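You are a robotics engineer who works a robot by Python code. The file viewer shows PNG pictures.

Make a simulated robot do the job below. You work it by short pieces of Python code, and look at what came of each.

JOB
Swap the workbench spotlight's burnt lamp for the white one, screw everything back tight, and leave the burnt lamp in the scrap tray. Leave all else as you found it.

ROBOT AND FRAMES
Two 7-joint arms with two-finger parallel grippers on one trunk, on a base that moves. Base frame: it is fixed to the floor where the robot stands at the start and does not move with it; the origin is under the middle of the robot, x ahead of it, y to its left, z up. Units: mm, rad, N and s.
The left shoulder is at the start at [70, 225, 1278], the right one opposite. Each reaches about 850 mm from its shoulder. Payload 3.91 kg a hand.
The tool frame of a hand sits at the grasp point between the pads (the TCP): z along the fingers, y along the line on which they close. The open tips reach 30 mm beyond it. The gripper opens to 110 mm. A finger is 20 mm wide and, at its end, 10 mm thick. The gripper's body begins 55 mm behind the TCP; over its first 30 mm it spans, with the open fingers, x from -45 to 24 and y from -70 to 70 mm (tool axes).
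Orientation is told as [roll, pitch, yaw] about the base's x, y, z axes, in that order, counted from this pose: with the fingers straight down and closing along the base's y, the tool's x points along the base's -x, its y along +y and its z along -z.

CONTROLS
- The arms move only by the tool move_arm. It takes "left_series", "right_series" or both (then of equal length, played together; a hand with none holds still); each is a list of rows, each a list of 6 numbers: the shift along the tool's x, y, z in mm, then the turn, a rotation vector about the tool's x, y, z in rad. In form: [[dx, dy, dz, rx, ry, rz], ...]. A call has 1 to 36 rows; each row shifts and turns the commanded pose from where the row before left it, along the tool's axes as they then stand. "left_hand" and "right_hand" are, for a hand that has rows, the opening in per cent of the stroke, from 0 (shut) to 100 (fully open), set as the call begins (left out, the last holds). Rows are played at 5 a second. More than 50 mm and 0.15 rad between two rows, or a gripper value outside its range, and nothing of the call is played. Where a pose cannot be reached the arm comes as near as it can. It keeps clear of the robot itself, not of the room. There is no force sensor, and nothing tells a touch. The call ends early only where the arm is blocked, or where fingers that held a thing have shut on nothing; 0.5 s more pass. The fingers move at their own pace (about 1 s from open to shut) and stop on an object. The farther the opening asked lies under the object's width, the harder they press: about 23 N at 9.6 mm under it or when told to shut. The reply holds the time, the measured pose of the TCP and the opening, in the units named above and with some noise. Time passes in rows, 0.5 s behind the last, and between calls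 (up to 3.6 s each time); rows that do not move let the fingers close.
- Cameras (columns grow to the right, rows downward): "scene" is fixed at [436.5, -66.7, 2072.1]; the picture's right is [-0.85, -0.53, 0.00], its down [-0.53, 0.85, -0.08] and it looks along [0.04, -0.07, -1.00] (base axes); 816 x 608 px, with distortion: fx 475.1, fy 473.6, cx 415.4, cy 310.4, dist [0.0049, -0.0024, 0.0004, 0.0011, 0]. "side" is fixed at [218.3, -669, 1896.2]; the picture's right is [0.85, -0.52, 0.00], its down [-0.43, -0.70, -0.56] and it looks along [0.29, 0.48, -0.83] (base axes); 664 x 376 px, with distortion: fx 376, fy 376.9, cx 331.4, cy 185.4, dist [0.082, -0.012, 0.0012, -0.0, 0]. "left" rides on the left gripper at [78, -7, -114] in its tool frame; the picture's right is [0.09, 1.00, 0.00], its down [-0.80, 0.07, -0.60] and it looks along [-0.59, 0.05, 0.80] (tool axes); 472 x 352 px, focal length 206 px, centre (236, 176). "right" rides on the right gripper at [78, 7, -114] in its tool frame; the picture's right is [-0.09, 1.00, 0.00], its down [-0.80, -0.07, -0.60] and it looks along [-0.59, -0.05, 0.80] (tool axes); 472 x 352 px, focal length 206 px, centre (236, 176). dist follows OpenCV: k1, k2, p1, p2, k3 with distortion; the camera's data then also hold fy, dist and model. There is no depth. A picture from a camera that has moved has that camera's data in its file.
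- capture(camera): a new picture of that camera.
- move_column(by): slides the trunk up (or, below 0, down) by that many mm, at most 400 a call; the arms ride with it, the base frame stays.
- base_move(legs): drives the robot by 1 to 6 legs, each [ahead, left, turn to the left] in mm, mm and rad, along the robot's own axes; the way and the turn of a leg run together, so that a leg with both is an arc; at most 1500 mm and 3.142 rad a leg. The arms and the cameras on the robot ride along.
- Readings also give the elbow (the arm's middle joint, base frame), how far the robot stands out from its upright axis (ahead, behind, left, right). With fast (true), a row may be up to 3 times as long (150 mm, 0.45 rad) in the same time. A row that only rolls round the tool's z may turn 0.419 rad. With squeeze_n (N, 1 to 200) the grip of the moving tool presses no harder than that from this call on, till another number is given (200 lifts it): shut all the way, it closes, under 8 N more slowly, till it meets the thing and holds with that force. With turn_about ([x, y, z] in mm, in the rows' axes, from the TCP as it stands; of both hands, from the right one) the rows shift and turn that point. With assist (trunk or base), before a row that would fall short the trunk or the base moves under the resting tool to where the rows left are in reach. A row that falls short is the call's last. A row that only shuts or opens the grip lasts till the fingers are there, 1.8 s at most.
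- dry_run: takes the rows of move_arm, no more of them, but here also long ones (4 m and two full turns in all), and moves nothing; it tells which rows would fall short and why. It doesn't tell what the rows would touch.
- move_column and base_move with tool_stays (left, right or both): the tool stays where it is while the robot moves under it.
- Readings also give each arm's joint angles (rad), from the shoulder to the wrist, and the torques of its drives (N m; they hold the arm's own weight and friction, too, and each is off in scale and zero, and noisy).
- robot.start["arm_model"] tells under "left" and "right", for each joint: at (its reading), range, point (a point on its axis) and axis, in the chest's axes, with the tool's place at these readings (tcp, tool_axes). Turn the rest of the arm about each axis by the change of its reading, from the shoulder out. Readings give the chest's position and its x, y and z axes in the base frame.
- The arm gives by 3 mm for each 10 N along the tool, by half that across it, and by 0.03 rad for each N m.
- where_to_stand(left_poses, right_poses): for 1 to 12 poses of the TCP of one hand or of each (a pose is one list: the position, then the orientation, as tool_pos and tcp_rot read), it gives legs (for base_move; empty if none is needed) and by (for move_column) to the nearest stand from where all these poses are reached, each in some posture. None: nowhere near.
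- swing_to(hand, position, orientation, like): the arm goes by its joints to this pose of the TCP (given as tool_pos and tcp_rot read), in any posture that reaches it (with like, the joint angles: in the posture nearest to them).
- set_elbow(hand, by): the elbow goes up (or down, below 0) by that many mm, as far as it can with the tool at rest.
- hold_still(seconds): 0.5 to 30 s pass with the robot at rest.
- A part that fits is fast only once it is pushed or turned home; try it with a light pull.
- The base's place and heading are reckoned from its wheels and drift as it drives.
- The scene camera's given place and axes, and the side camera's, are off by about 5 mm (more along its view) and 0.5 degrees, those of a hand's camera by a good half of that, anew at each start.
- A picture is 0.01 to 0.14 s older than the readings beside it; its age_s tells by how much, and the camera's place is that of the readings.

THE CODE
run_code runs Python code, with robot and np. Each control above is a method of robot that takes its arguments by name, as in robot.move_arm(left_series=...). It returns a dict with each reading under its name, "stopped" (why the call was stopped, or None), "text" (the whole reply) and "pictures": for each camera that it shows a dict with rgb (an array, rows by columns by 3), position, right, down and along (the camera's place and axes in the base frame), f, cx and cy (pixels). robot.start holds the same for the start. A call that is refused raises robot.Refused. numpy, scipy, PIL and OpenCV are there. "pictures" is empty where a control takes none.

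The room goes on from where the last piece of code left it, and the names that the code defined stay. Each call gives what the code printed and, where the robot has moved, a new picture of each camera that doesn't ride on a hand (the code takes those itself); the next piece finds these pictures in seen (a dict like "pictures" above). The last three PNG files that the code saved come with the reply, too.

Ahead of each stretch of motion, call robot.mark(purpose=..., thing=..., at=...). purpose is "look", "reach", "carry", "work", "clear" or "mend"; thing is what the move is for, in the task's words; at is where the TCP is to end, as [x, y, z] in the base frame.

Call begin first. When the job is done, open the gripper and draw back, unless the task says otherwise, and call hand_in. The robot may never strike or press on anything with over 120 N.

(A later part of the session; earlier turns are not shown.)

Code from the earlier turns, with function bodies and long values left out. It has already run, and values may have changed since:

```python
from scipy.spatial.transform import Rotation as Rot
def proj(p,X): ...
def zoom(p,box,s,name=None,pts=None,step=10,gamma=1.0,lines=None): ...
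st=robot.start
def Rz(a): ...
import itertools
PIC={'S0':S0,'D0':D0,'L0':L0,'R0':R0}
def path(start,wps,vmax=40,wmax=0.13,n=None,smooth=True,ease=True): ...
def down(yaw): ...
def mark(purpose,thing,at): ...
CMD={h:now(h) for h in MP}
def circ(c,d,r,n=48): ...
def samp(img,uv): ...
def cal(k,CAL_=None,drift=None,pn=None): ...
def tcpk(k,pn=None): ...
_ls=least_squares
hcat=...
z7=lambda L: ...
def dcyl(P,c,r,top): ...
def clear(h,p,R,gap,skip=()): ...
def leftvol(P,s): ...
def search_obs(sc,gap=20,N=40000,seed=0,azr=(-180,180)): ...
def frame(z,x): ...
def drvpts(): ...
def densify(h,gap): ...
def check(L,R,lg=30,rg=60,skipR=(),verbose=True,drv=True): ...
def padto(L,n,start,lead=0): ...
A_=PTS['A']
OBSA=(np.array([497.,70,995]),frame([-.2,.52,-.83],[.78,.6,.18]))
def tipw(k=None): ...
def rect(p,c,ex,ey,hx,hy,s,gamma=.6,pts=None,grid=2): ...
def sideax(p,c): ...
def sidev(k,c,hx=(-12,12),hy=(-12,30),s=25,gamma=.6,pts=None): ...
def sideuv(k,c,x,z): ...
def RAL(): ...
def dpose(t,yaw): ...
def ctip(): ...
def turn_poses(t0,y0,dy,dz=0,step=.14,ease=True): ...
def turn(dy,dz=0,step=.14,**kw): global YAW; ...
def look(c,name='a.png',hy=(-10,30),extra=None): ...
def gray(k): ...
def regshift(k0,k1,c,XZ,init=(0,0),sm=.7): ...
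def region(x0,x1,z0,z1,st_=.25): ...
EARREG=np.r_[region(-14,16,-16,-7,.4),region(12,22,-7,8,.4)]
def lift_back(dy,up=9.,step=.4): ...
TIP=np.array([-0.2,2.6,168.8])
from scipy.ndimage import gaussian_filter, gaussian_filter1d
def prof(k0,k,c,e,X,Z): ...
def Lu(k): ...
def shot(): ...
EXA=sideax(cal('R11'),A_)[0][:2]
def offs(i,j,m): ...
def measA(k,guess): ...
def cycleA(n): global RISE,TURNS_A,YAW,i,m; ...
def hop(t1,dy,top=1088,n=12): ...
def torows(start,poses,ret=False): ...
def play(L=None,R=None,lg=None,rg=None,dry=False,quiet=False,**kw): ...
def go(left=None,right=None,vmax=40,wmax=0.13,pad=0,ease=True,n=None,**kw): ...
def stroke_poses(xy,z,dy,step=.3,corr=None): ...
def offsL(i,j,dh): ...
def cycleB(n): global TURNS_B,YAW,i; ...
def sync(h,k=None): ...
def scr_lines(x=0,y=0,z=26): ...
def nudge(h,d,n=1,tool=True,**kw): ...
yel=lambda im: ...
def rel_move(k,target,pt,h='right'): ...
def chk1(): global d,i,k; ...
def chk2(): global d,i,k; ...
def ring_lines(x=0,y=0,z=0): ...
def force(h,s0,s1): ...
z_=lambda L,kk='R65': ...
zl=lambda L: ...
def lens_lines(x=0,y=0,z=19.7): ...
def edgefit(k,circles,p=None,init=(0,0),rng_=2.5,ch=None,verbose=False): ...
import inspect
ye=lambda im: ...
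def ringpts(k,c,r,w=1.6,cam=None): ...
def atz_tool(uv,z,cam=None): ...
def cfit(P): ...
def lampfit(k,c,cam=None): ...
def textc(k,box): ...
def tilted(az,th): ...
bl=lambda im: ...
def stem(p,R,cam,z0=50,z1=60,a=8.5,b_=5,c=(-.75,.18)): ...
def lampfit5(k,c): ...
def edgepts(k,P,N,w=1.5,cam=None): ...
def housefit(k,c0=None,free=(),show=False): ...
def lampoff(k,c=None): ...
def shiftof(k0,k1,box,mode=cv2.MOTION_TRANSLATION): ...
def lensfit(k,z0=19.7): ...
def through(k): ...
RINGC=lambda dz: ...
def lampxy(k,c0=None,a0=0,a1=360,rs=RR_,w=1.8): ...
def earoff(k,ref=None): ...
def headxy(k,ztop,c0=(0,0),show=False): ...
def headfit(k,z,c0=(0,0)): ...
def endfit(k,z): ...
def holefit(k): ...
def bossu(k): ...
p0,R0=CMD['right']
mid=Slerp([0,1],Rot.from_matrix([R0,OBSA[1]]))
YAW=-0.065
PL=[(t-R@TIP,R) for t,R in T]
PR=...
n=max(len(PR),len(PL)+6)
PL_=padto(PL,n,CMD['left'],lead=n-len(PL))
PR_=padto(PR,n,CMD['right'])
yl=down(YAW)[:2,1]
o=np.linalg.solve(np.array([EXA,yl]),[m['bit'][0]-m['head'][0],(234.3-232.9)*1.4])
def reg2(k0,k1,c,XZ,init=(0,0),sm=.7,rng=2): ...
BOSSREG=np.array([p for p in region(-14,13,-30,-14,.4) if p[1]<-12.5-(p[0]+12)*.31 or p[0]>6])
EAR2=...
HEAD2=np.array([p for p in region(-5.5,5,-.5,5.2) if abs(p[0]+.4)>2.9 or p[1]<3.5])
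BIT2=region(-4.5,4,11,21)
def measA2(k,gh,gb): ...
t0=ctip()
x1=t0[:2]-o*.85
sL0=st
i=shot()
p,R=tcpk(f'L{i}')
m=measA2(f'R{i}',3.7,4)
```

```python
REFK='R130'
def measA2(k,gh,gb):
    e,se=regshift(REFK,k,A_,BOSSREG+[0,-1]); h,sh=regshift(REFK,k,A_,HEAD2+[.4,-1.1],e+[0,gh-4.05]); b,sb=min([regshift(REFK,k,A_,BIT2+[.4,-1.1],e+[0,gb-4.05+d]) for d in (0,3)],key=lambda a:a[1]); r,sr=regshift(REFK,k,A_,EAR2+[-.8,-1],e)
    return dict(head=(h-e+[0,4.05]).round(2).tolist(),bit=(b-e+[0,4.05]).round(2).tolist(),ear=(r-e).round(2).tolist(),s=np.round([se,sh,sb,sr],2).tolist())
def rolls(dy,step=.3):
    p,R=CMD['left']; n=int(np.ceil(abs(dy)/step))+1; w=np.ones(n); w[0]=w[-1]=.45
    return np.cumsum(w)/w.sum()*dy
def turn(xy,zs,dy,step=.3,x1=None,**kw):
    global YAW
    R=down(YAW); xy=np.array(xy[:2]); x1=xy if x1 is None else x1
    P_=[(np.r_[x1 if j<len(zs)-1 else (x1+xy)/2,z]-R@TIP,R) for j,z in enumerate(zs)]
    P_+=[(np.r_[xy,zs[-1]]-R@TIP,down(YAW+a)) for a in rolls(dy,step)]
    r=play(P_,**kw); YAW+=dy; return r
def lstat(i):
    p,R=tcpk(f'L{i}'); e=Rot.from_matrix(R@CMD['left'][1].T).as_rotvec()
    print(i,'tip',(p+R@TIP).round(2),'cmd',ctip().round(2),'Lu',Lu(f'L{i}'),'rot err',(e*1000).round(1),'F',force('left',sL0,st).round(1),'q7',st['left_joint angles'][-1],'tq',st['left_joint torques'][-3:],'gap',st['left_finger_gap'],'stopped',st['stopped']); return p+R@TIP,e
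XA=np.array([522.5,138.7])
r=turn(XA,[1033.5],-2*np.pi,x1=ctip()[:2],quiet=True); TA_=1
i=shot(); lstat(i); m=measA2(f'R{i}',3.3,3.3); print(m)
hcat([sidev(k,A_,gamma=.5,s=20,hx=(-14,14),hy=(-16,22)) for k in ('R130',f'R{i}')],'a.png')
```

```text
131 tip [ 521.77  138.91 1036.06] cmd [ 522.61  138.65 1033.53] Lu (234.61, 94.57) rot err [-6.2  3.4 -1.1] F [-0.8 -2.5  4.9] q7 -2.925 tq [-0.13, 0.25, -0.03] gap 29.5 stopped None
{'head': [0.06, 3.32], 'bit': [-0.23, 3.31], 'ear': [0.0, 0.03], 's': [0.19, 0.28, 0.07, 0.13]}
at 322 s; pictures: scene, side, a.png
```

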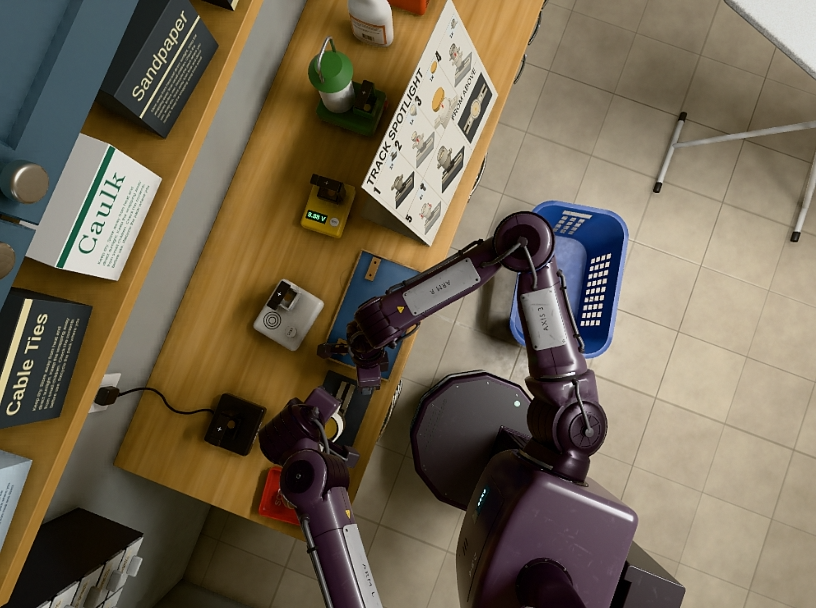

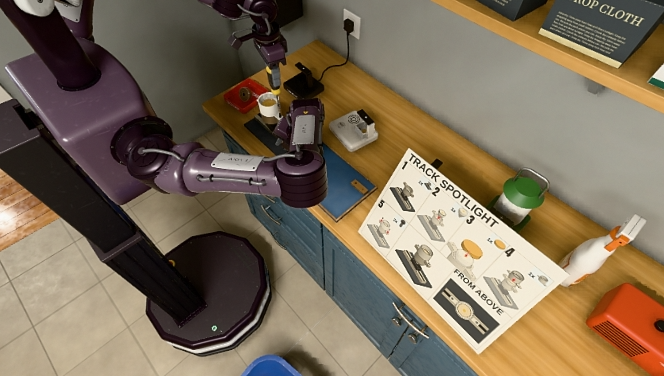

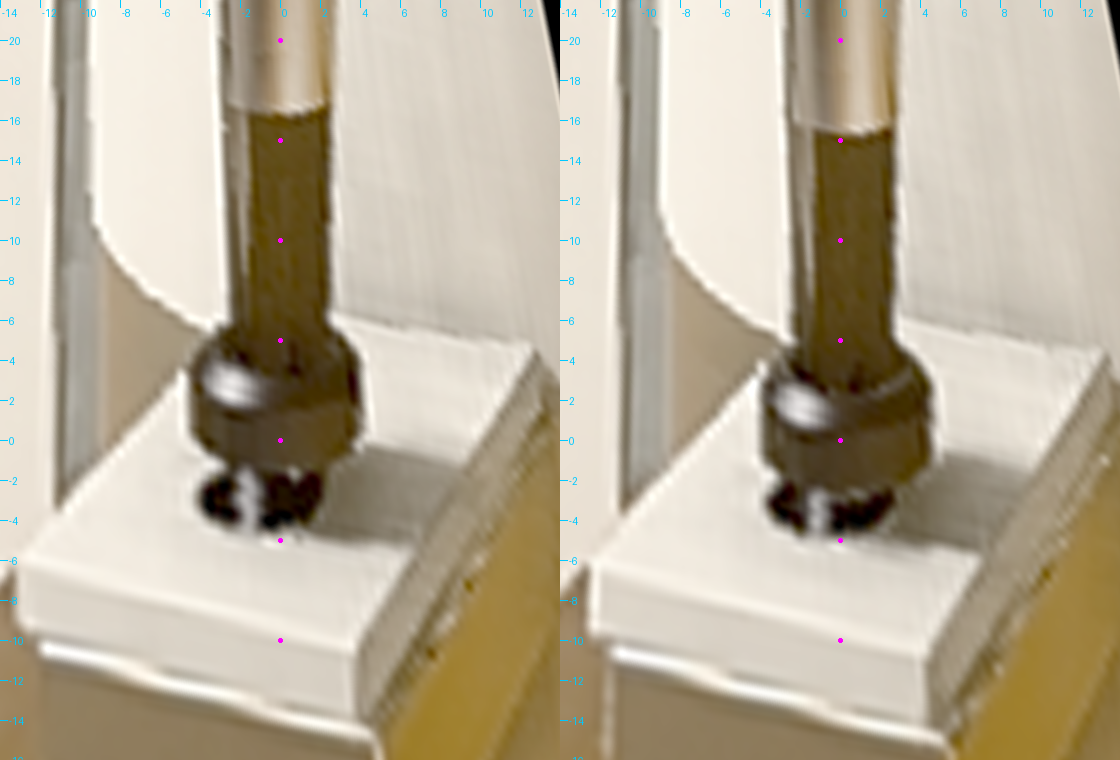

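```python
RISE=3.32
def backA(dy=2*np.pi):
    global i,m,YAW
    r=play(lift_back(dy,up=8.5),quiet=True); YAW+=dy; i=shot(); lstat(i); m=measA2(f'R{i}',RISE,RISE+4.5); print(m)
    o=offs(i,i-1,m); print('offset',o.round(2)); return o
def cycA(n):
    global i,m,RISE,TA_
    ims=[]
    for it in range(n):
        o=backA(); ims.append(sidev(f'R{i}',A_,gamma=.5,s=14,hx=(-10,10),hy=(-12,26)))
        if np.linalg.norm(o)>3.5 or abs(m['head'][1]-RISE)>.4 or st['stopped']: print('hold'); break
        z0=ctip()[2]; z1=1029.3+RISE
        r=turn(XA,[z0+(z1-z0)*b for b in (.2,.65,1)],-2*np.pi,x1=ctip()[:2]-o*.85,quiet=True); TA_+=1
        i=shot(); lstat(i); m=measA2(f'R{i}',RISE-.8,RISE-.8); print(TA_,m); ims.append(sidev(f'R{i}',A_,gamma=.5,s=14,hx=(-10,10),hy=(-12,26)))
        d=RISE-m['bit'][1]; RISE=m['bit'][1]
        if r['stopped'] or abs(d-.78)>.25: print('hold2'); break
    hcat(ims,'a.png')
cycA(3)
```

```text
132 tip [ 521.02  140.3  1042.54] cmd [ 522.6   138.65 1042.03] Lu (233.18, 93.7) rot err [ 2.4  6.8 -1.7] F [-0.1  0.6 -0.1] q7 2.69 tq [0.06, 0.09, -0.04] gap 29.5 stopped None
{'head': [-0.1, 3.38], 'bit': [0.46, 10.44], 'ear': [-0.07, -0.01], 's': [0.22, 0.27, 0.11, 0.12]}
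offset [-0.74  2.  ]
133 tip [ 521.91  138.41 1034.87] cmd [ 522.61  138.65 1032.63] Lu (234.5, 94.72) rot err [-9.  4. -8.] F [-1.2 -2.7  4.4] q7 -2.967 tq [-0.22, 0.15, 0.0] gap 29.5 stopped None
2 {'head': [0.06, 2.46], 'bit': [-0.08, 2.52], 'ear': [-0.03, 0.02], 's': [0.17, 0.43, 0.07, 0.14]}
134 tip [ 521.88  140.17 1041.05] cmd [ 522.6   138.65 1041.13] Lu (233.48, 93.86) rot err [ 3.2  7.2 -1. ] F [-1.   0.8  0.9] q7 2.717 tq [0.08, -0.08, 0.05] gap 29.5 stopped None
{'head': [0.07, 2.75], 'bit': [0.55, 10.41], 'ear': [0.08, 0.39], 's': [0.27, 0.41, 0.11, 0.17]}
offset [-0.42  1.42]
135 tip [ 521.61  137.94 1033.52] cmd [ 522.61  138.65 1031.83] Lu (234.7, 95.21) rot err [-3.4  5.5 -2.7] F [-3.1 -1.5  4.7] q7 -2.958 tq [-0.09, -0.32, -0.04] gap 29.5 stopped None
3 {'head': [0.08, 1.56], 'bit': [-0.07, 1.67], 'ear': [-0.04, 0.06], 's': [0.2, 0.4, 0.07, 0.13]}
136 tip [ 520.56  138.93 1040.2 ] cmd [ 522.6   138.65 1040.33] Lu (234.14, 94.71) rot err [-0.3  6.7 -1.2] F [-0.4  0.6  0.9] q7 2.712 tq [0.03, 0.02, -0.03] gap 29.5 stopped None
{'head': [0.09, 1.67], 'bit': [-0.6, 8.75], 'ear': [0.05, 0.22], 's': [0.23, 0.4, 0.11, 0.13]}
offset [-1.46  0.86]
137 tip [ 521.11  138.11 1033.05] cmd [ 522.61  138.65 1030.93] Lu (234.69, 95.17) rot err [-2.1  5.1 -2.6] F [-1.7 -2.1  3.8] q7 -2.972 tq [-0.1, 0.01, -0.03] gap 29.5 stopped None
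4 {'head': [0.14, 1.13], 'bit': [-0.07, 1.0], 'ear': [0.03, 0.18], 's': [0.17, 0.42, 0.1, 0.14]}
at 351 s; pictures: scene, side, a.png
```

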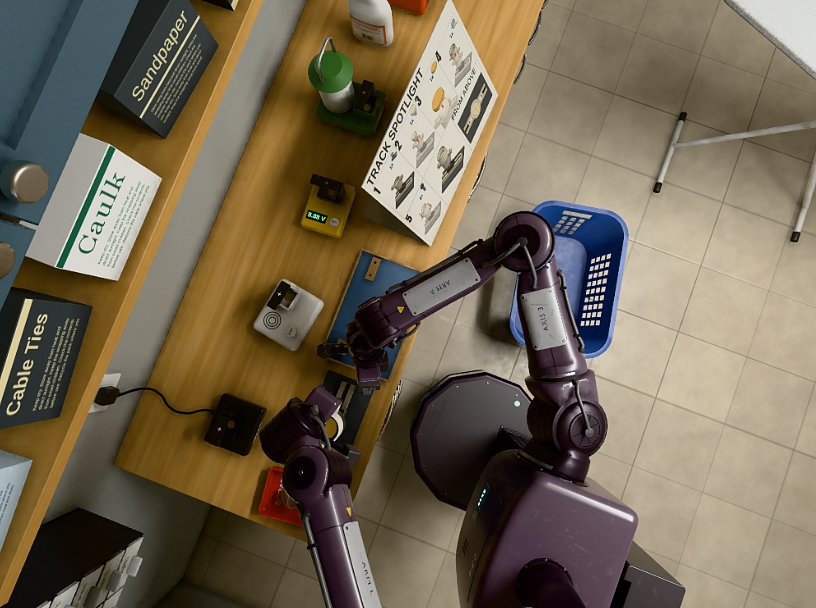

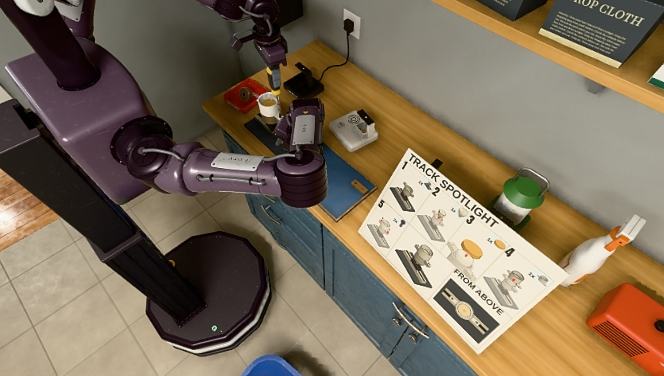

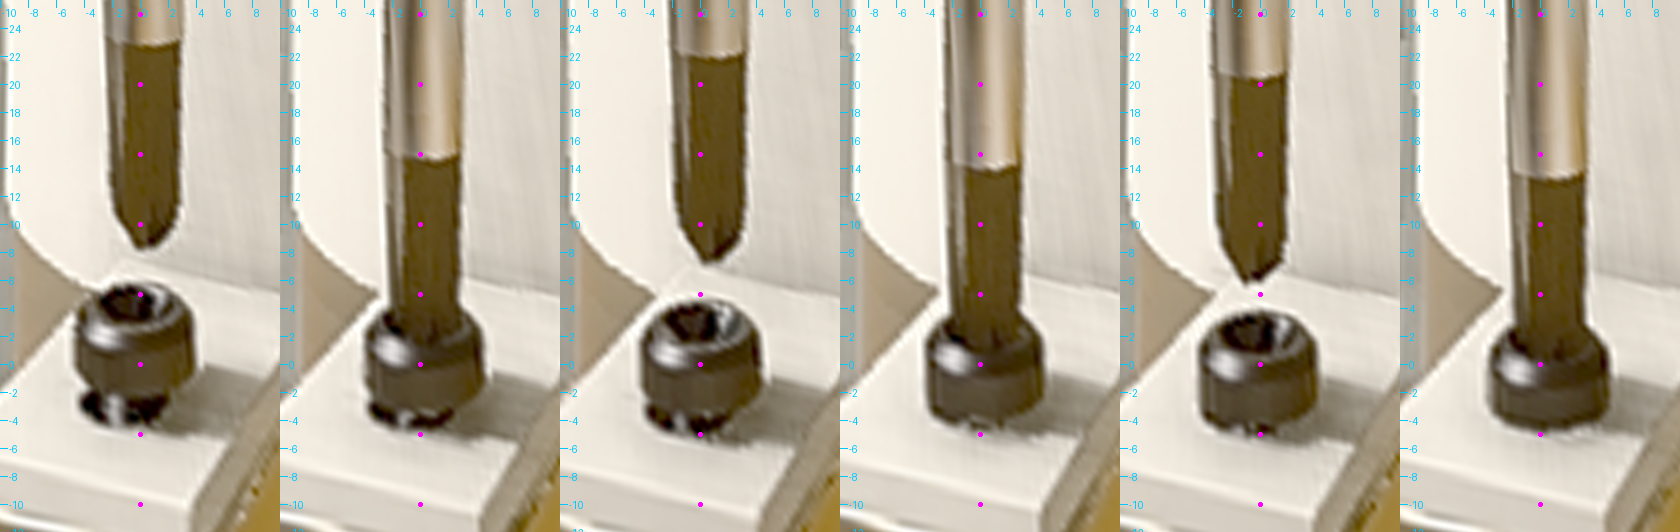

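```python
def more(dy,step=.25,dz=0,**kw):
    global YAW
    p,R=CMD['left']; P_=[(p+[0,0,dz],R)] if dz else []; n=int(np.ceil(abs(dy)/step))
    P_+=[(p+[0,0,dz],R@Rz(-dy*(j+1)/n)) for j in range(n)]
    r=play(P_,quiet=True,**kw); YAW+=dy; return r
o=backA(); ims=[]
if np.linalg.norm(o)<3.5:
    z0=ctip()[2]; z1=1029.0+RISE
    r=turn(XA,[z0+(z1-z0)*b for b in (.2,.65,1)],-4.2,x1=ctip()[:2]-o*.85,quiet=True)
    for dy in (0,-1.05,-(2*np.pi-5.25)):
        if dy: more(dy)
        i=shot(); t,e=lstat(i); m=measA2(f'R{i}',.3,.3); print(round(YAW,2),m); RISE=m['bit'][1]; ims.append(sidev(f'R{i}',A_,gamma=.5,s=20,hx=(-14,14),hy=(-16,22)))
        if abs(st['left_joint torques'][-1])>.16 or st['stopped'] or RISE>.8: break
    hcat(ims,'a.png')
```

```text
138 tip [ 521.59  140.89 1038.96] cmd [ 522.6   138.65 1039.43] Lu (233.55, 93.81) rot err [-0.3  5.9 -3.7] F [-0.4  0.6 -0.2] q7 2.686 tq [0.06, -0.02, -0.04] gap 29.5 stopped None
{'head': [0.02, 0.98], 'bit': [0.87, 7.42], 'ear': [-0.05, -0.0], 's': [0.25, 0.4, 0.12, 0.12]}
offset [-0.07  1.56]
139 tip [ 522.13  139.   1032.97] cmd [ 522.53  138.8  1030.03] Lu (233.8, 95.24) rot err [-5.4 -5.  -4.8] F [-0.5 -1.2  5.5] q7 -1.105 tq [-0.08, 0.15, -0.03] gap 29.5 stopped None
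-4.27 {'head': [0.09, 0.8], 'bit': [-0.1, 0.5], 'ear': [-0.02, 0.21], 's': [0.2, 0.51, 0.32, 0.12]}
140 tip [ 522.64  139.08 1032.77] cmd [ 522.53  138.8  1030.03] Lu (234.51, 94.59) rot err [-0.2 -7.  -5.7] F [-1.   0.1  7.9] q7 -2.145 tq [0.11, 0.03, -0.04] gap 29.5 stopped None
-5.32 {'head': [0.18, 0.67], 'bit': [-0.19, 0.43], 'ear': [0.1, 0.31], 's': [0.25, 0.52, 0.39, 0.18]}
141 tip [ 523.82  138.6  1032.99] cmd [ 522.53  138.8  1030.03] Lu (234.57, 94.67) rot err [-4.7 -3.7 -7.3] F [-0.6 -1.8  4.6] q7 -2.967 tq [0.01, 0.19, -0.06] gap 29.5 stopped None
-6.35 {'head': [0.1, 0.53], 'bit': [-0.05, 0.17], 'ear': [0.05, 0.18], 's': [0.18, 0.52, 0.1, 0.15]}
at 362 s; pictures: scene, side, a.png
```

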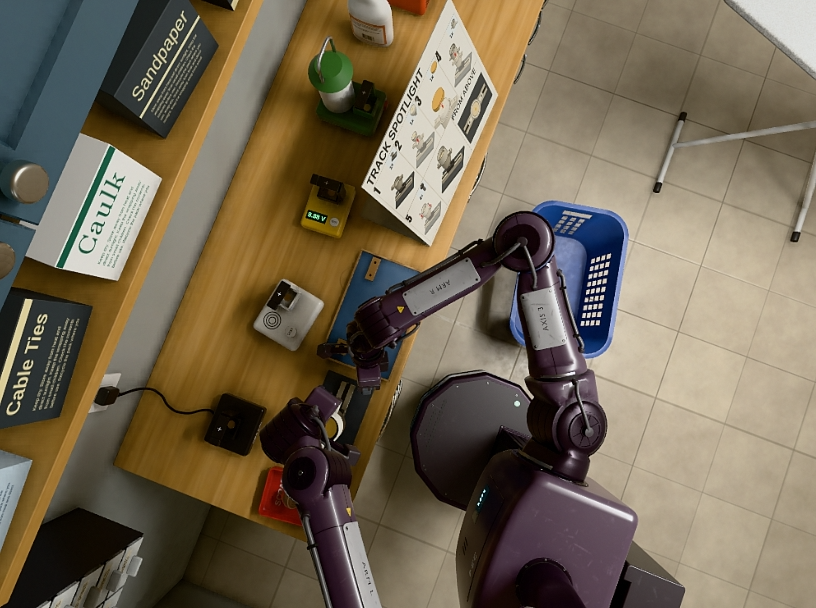

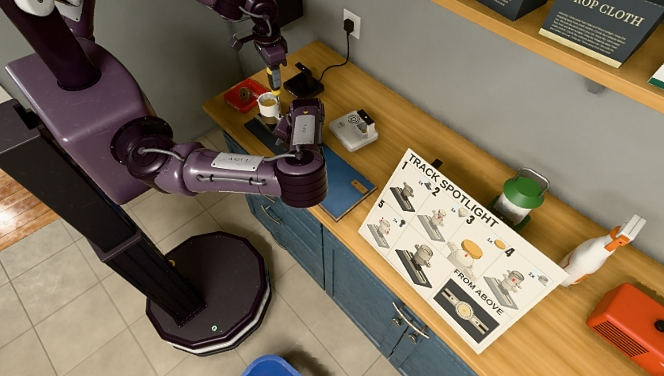

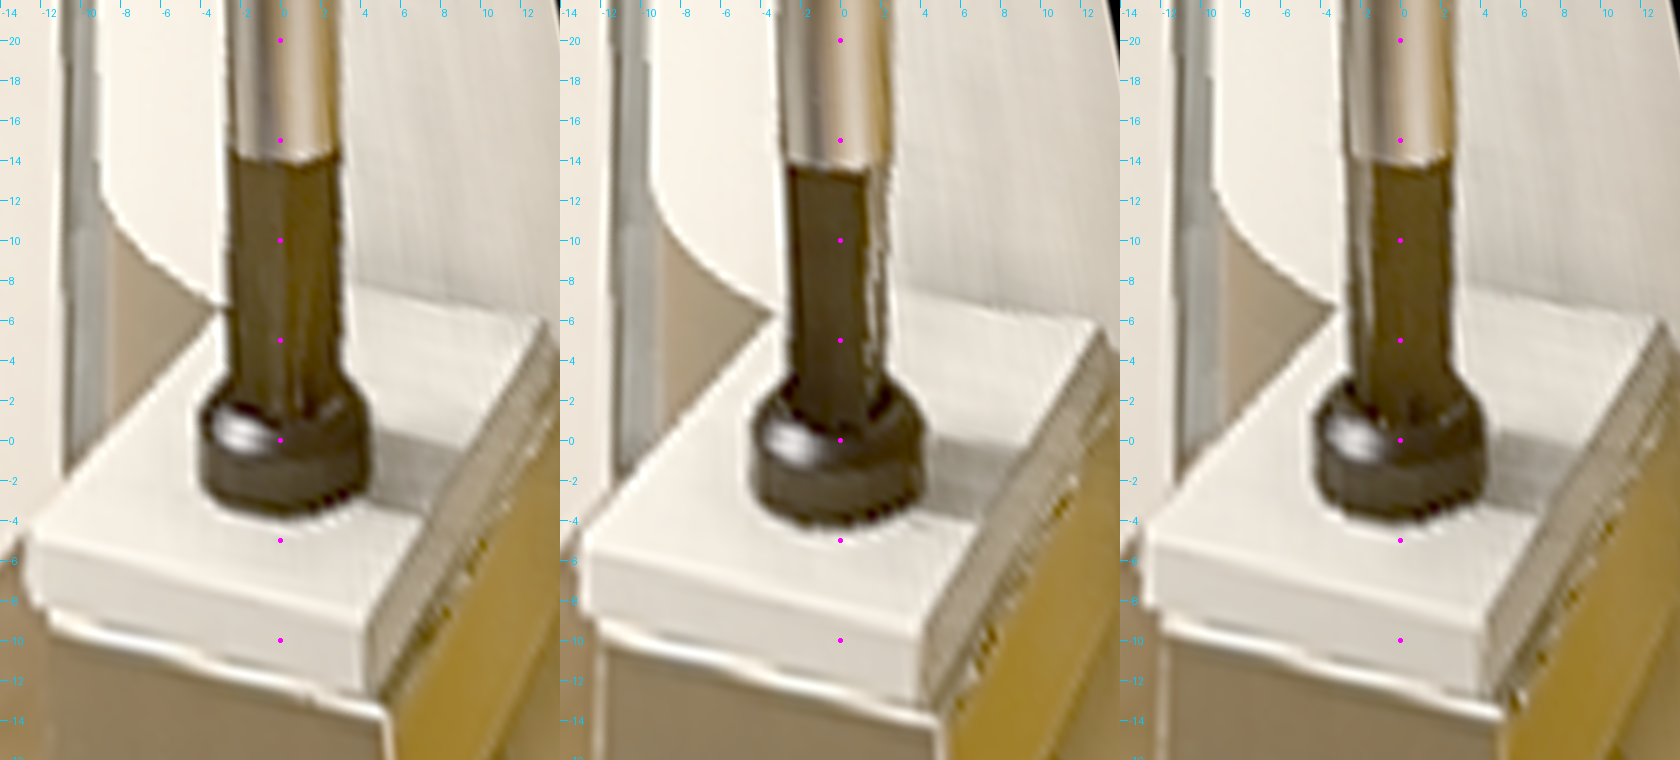

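```python
o=backA(1.5*np.pi); ims=[sidev(f'R{i}',A_,gamma=.5,s=14,hx=(-10,10),hy=(-12,26))]
p,R=tcpk(f'L{i}'); o2=(p+R@TIP)[:2]-[522.2,138.7]; print('by readings',o2); oo=(o+o2)/2; oo+=EXA*((o-oo)@EXA); print(oo)
if np.linalg.norm(oo)<3.5 and np.linalg.norm(o-o2)<2.5:
    z0=ctip()[2]; z1=1028.6
    r=turn(XA,[z0+(z1-z0)*b for b in (.2,.65,1)],-.5,step=.25,x1=ctip()[:2]-oo*.85,quiet=True)
    for dy in (0,-.4,-.4,-.4):
        if dy: more(dy,step=.2)
        i=shot(); t,e=lstat(i); m=measA2(f'R{i}',.3,.3); print(round(YAW,2),m); RISE=m['bit'][1]; ims.append(sidev(f'R{i}',A_,gamma=.5,s=14,hx=(-10,10),hy=(-12,26)))
        if abs(st['left_joint torques'][-1])>.16 or st['stopped'] or RISE>.8: break
hcat(ims,'a.png')
```

```text
142 tip [ 520.73  140.07 1039.53] cmd [ 522.53  138.79 1038.53] Lu (236.55, 94.67) rot err [ 0.7  7.7 -2.9] F [-0.3  0.2 -0.3] q7 1.152 tq [-0.03, -0.02, -0.05] gap 29.5 stopped None
{'head': [0.05, 0.5], 'bit': [0.29, 6.9], 'ear': [-0.04, 0.04], 's': [0.29, 0.53, 0.1, 0.09]}
offset [-2.45  3.84]
by readings [-1.466  1.367]
[-1.698  2.788]
at 366 s; pictures: scene, side, a.png
```

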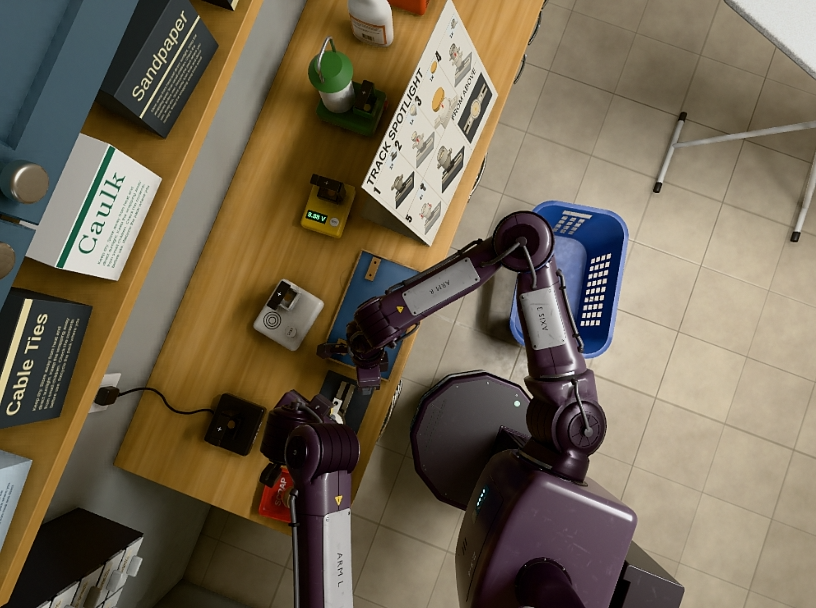

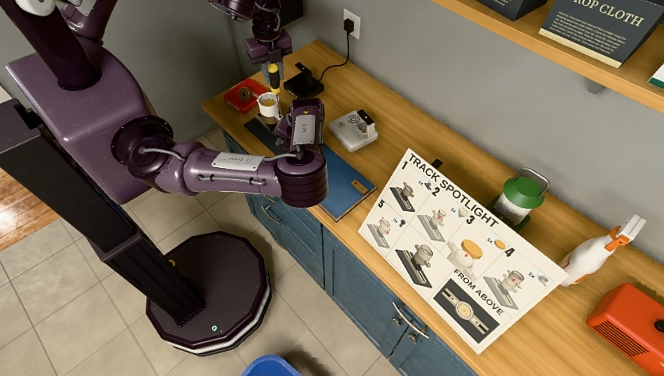

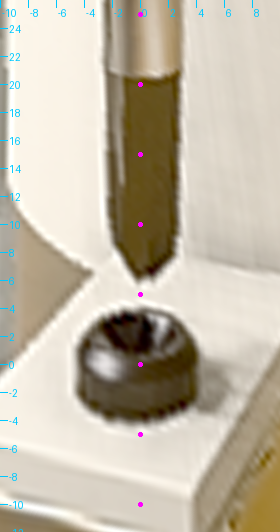

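```python
ims=[]
for k in ('L138','L139','L140','L141','L142'):
    p,R=tcpk(k); t=p+R@TIP
    ims.append(zoom(PIC[k],(222,84,248,110),14,gamma=1.0,lines=[proj(cal(k),circ([t[0],t[1],1034],[0,0,1],4.35))]))
hcat(ims,'a.png')
```

```text
at 366 s; pictures: a.png
```

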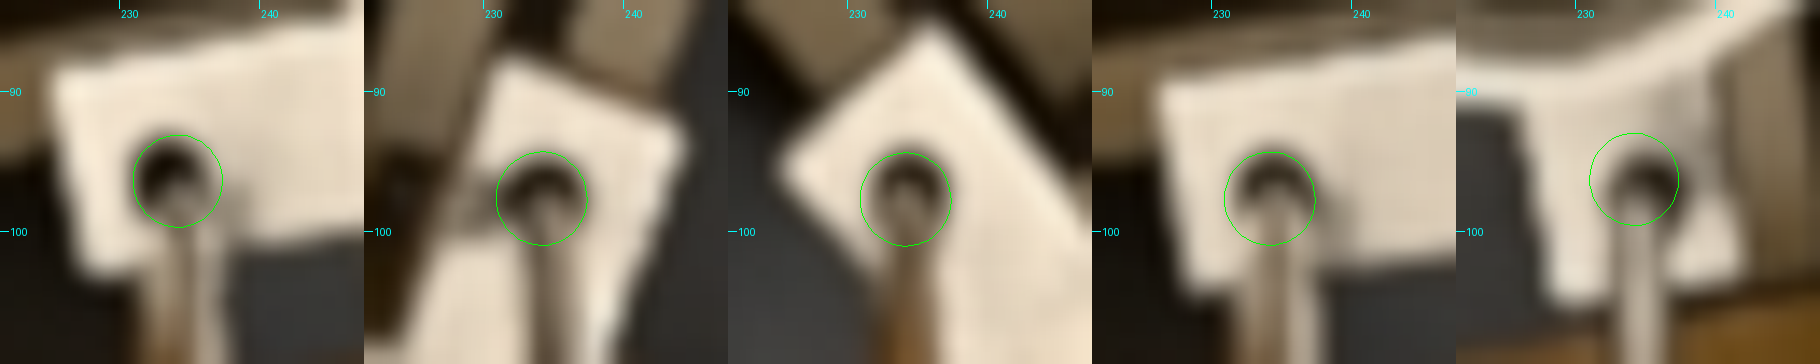

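```python
oo=np.array([-1.3,2.0]); ims=[]
z0=ctip()[2]; z1=1028.6
r=turn(XA,[z0+(z1-z0)*b for b in (.15,.6,1)],-.5,step=.25,x1=ctip()[:2]-oo*.8,quiet=True)
for dy in (0,-.4,-.4,-.4):
    if dy: more(dy,step=.2)
    i=shot(); t,e=lstat(i); m=measA2(f'R{i}',.3,.3); print(round(YAW,2),m); RISE=m['bit'][1]; ims.append(sidev(f'R{i}',A_,gamma=.5,s=18,hx=(-13,13),hy=(-12,26)))
    if abs(st['left_joint torques'][-1])>.16 or st['stopped'] or RISE>.8: break
hcat(ims,'a.png')
```

```text
143 tip [ 522.07  138.39 1032.17] cmd [ 522.51  138.62 1028.63] Lu (240.64, 93.0) rot err [-1.2 -0.2  3.4] F [-3.   0.6  9.1] q7 0.764 tq [0.16, -0.49, -0.25] gap 29.5 stopped None
-2.14 {'head': [0.15, 0.49], 'bit': [-0.09, 0.11], 'ear': [0.08, 0.09], 's': [0.21, 0.5, 0.39, 0.17]}
at 367 s; pictures: scene, side, a.png
```

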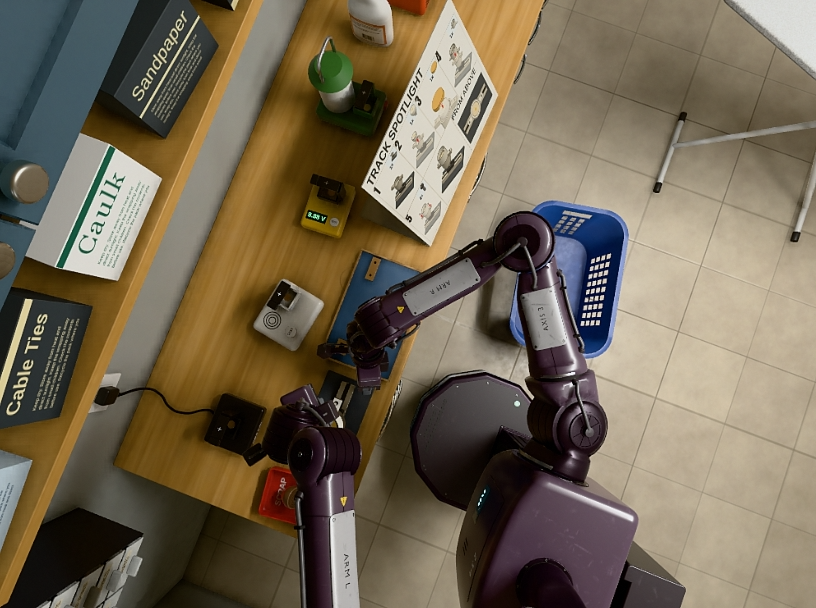

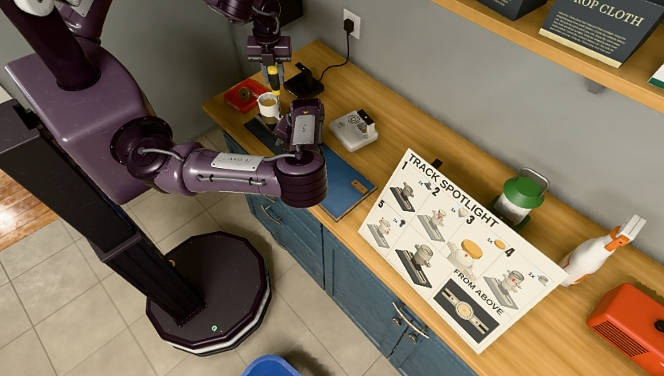

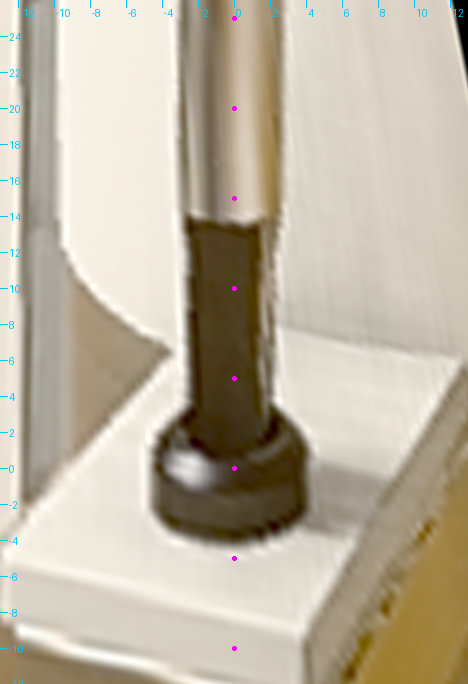

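```python
ims=[sidev(f'R{i}',A_,gamma=.5,s=14,hx=(-13,13),hy=(-12,26))]; imL=[zoom(PIC[f'L{i}'],(200,90,270,200),5,gamma=.6)]
for j in range(3):
    more(-.12,dz=-1.2 if j==0 else 0)
    i=shot(); t,e=lstat(i); m=measA2(f'R{i}',.3,.3); print(round(YAW,2),m); RISE=m['bit'][1]; ims.append(sidev(f'R{i}',A_,gamma=.5,s=14,hx=(-13,13),hy=(-12,26))); imL.append(zoom(PIC[f'L{i}'],(200,90,270,200),5,gamma=.6))
    if abs(st['left_joint torques'][-1])>.5 or abs(st['left_joint torques'][-1])<.12 or st['stopped'] or RISE>.6: break
hcat(ims,'a.png');hcat(imL,'b.png')
```

```text
144 tip [ 522.06  139.46 1032.09] cmd [ 522.51  138.62 1027.43] Lu (240.68, 93.0) rot err [-3.4  2.   6.4] F [-1.9 -0.3 11.7] q7 0.665 tq [-0.08, -0.29, -0.31] gap 29.5 stopped None
-2.26 {'head': [0.23, 0.52], 'bit': [-0.02, 0.29], 'ear': [0.16, 0.24], 's': [0.22, 0.54, 0.36, 0.24]}
145 tip [ 521.34  138.8  1032.72] cmd [ 522.51  138.62 1027.43] Lu (240.94, 93.0) rot err [-2.   0.8  8.4] F [-3.   0.9 10.9] q7 0.567 tq [0.25, -0.39, -0.34] gap 29.5 stopped None
-2.38 {'head': [0.22, 0.58], 'bit': [0.01, 0.31], 'ear': [0.1, 0.28], 's': [0.26, 0.53, 0.35, 0.23]}
146 tip [ 522.39  139.37 1031.92] cmd [ 522.51  138.62 1027.43] Lu (234.53, 94.77) rot err [-4.3  0.6 14.3] F [-3.6  1.4 11.1] q7 0.473 tq [0.35, -0.53, -0.45] gap 29.5 stopped None
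-2.5 {'head': [0.16, 0.57], 'bit': [0.05, 0.2], 'ear': [0.1, 0.22], 's': [0.27, 0.55, 0.35, 0.18]}
at 369 s; pictures: scene, side, a.png, b.png
```

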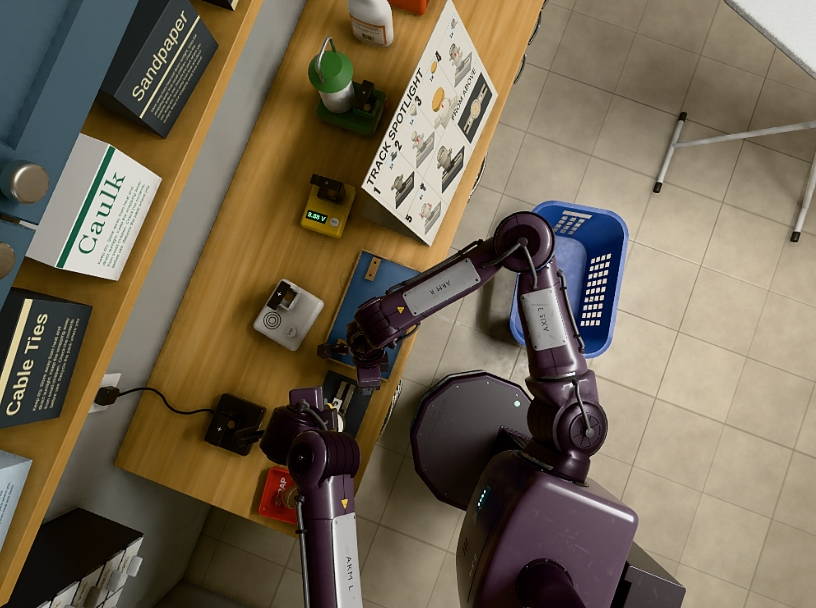

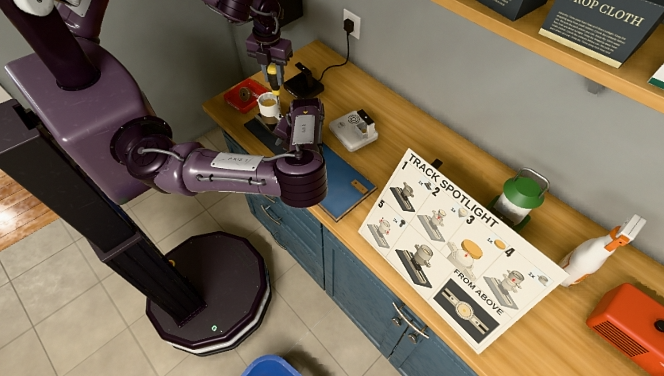

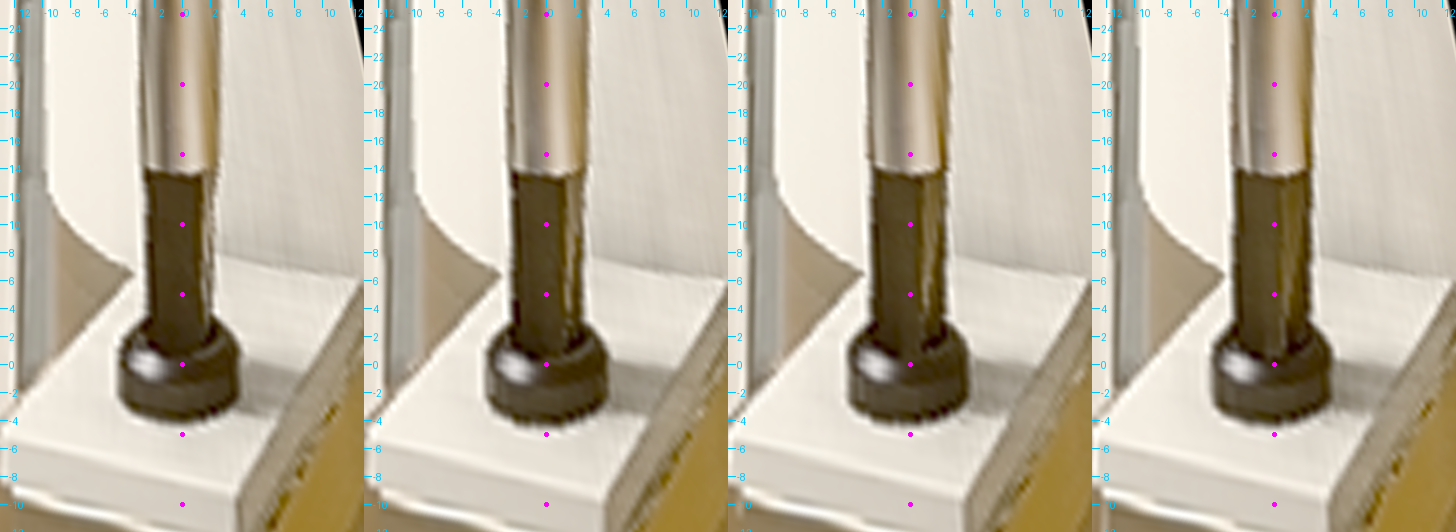

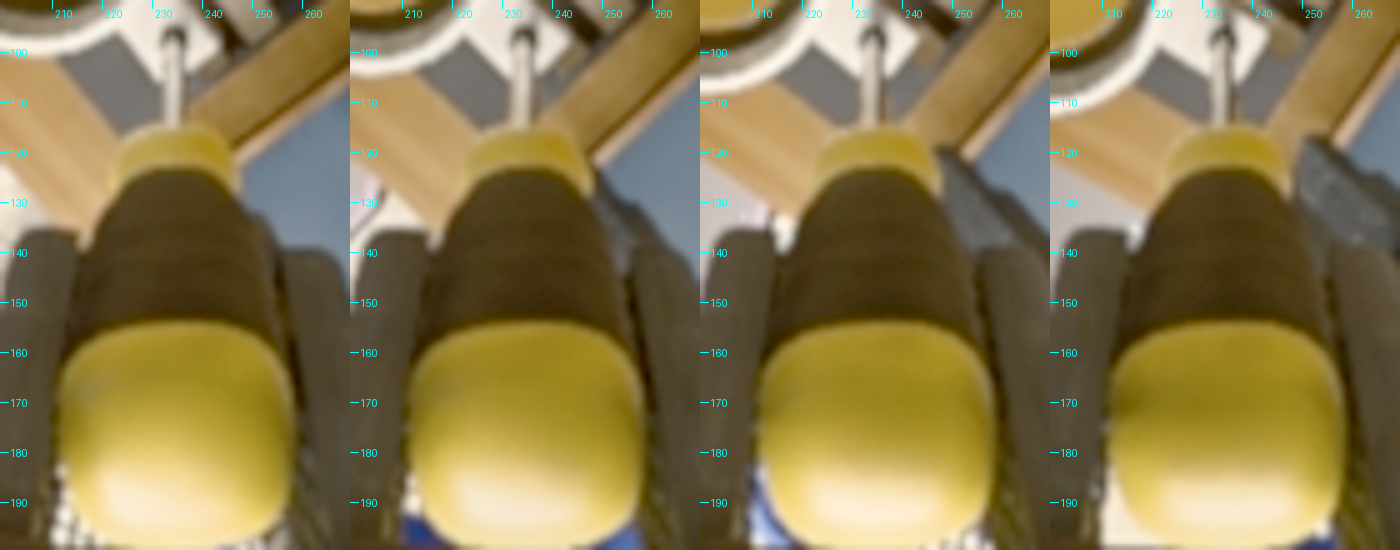

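```python
ims=[sidev(f'R{i}',A_,gamma=.5,s=14,hx=(-13,13),hy=(-12,26))]; imL=[zoom(PIC[f'L{i}'],(200,90,270,200),5,gamma=.6)]; last=.45
for j in range(3):
    more(-.13)
    i=shot(); t,e=lstat(i); m=measA2(f'R{i}',.3,.3); print(round(YAW,2),m); RISE=m['bit'][1]; ims.append(sidev(f'R{i}',A_,gamma=.5,s=14,hx=(-13,13),hy=(-12,26))); imL.append(zoom(PIC[f'L{i}'],(200,90,270,200),5,gamma=.6))
    tq=abs(st['left_joint torques'][-1])
    if tq>.7 or tq<last-.04 or st['stopped'] or RISE>.6 or st['left_finger_gap']>30.2: break
    last=tq
hcat(ims,'a.png');hcat(imL,'b.png')
```

```text
147 tip [ 521.86  139.86 1032.44] cmd [ 522.51  138.62 1027.43] Lu (234.36, 94.95) rot err [-0.5 -0.3 10.3] F [-3.   1.5 11.1] q7 0.365 tq [0.36, -0.41, -0.41] gap 29.5 stopped None
-2.63 {'head': [0.18, 0.47], 'bit': [0.04, 0.04], 'ear': [0.06, 0.13], 's': [0.18, 0.54, 0.37, 0.18]}
at 370 s; pictures: scene, side, a.png, b.png
```

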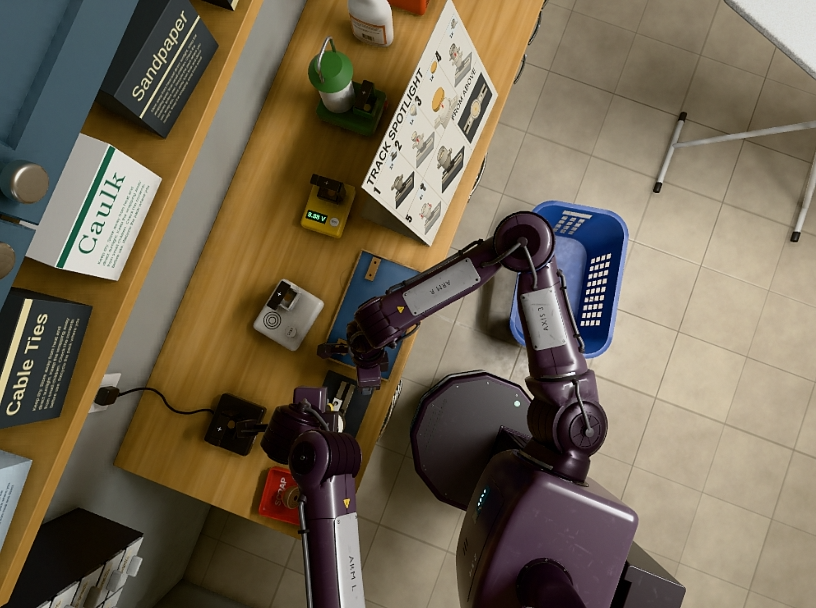

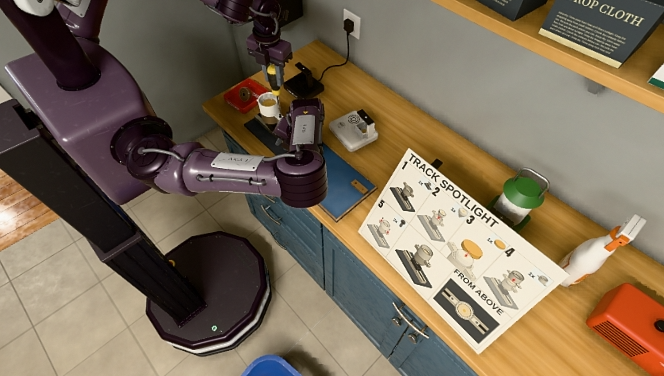

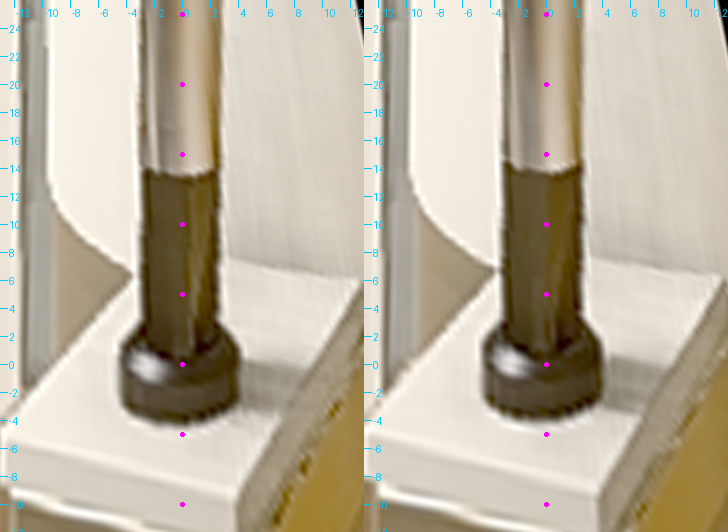

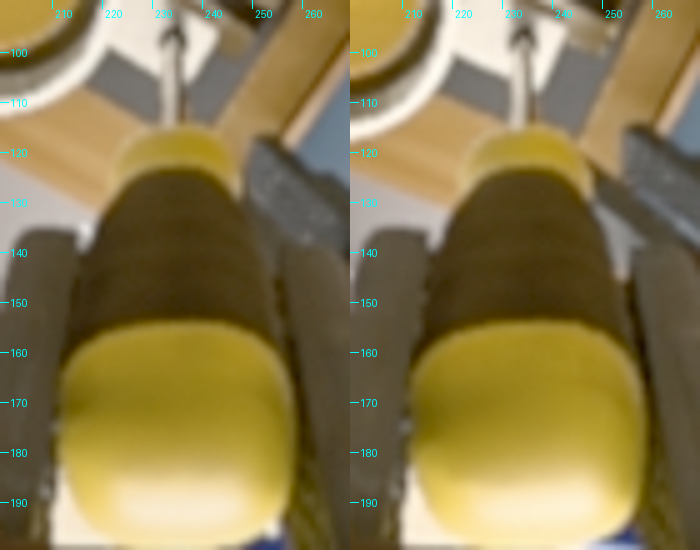

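```python
ims=[]
for j in range(2):
    more(-.15)
    i=shot(); t,e=lstat(i); m=measA2(f'R{i}',.3,.3); print(round(YAW,2),m); RISE=m['bit'][1]; ims.append(sidev(f'R{i}',A_,gamma=.45,s=40,hx=(-7,7),hy=(-6,8)))
    tq=abs(st['left_joint torques'][-1])
    if tq>.7 or tq<.25 or st['stopped'] or RISE>.6 or st['left_finger_gap']>30.2: break
hcat([sidev('R147',A_,gamma=.45,s=40,hx=(-7,7),hy=(-6,8))]+ims,'a.png')
```

```text
148 tip [ 522.83  138.67 1032.01] cmd [ 522.51  138.62 1027.43] Lu (234.04, 95.57) rot err [-3.2 -0.6 15.6] F [-2.6  2.3 12.2] q7 0.244 tq [0.5, -0.3, -0.58] gap 29.5 stopped None
-2.78 {'head': [0.13, 0.58], 'bit': [0.1, 0.16], 'ear': [0.05, 0.23], 's': [0.26, 0.56, 0.37, 0.19]}
149 tip [ 523.33  139.44 1032.03] cmd [ 522.51  138.62 1027.43] Lu (234.07, 95.34) rot err [-4.8 -2.4 18. ] F [-0.3  1.3 11.3] q7 0.155 tq [0.3, 0.13, -0.57] gap 29.2 stopped None
-2.93 {'head': [0.16, 0.54], 'bit': [0.06, 0.04], 'ear': [0.02, 0.11], 's': [0.2, 0.53, 0.31, 0.17]}
at 371 s; pictures: scene, side, a.png
```

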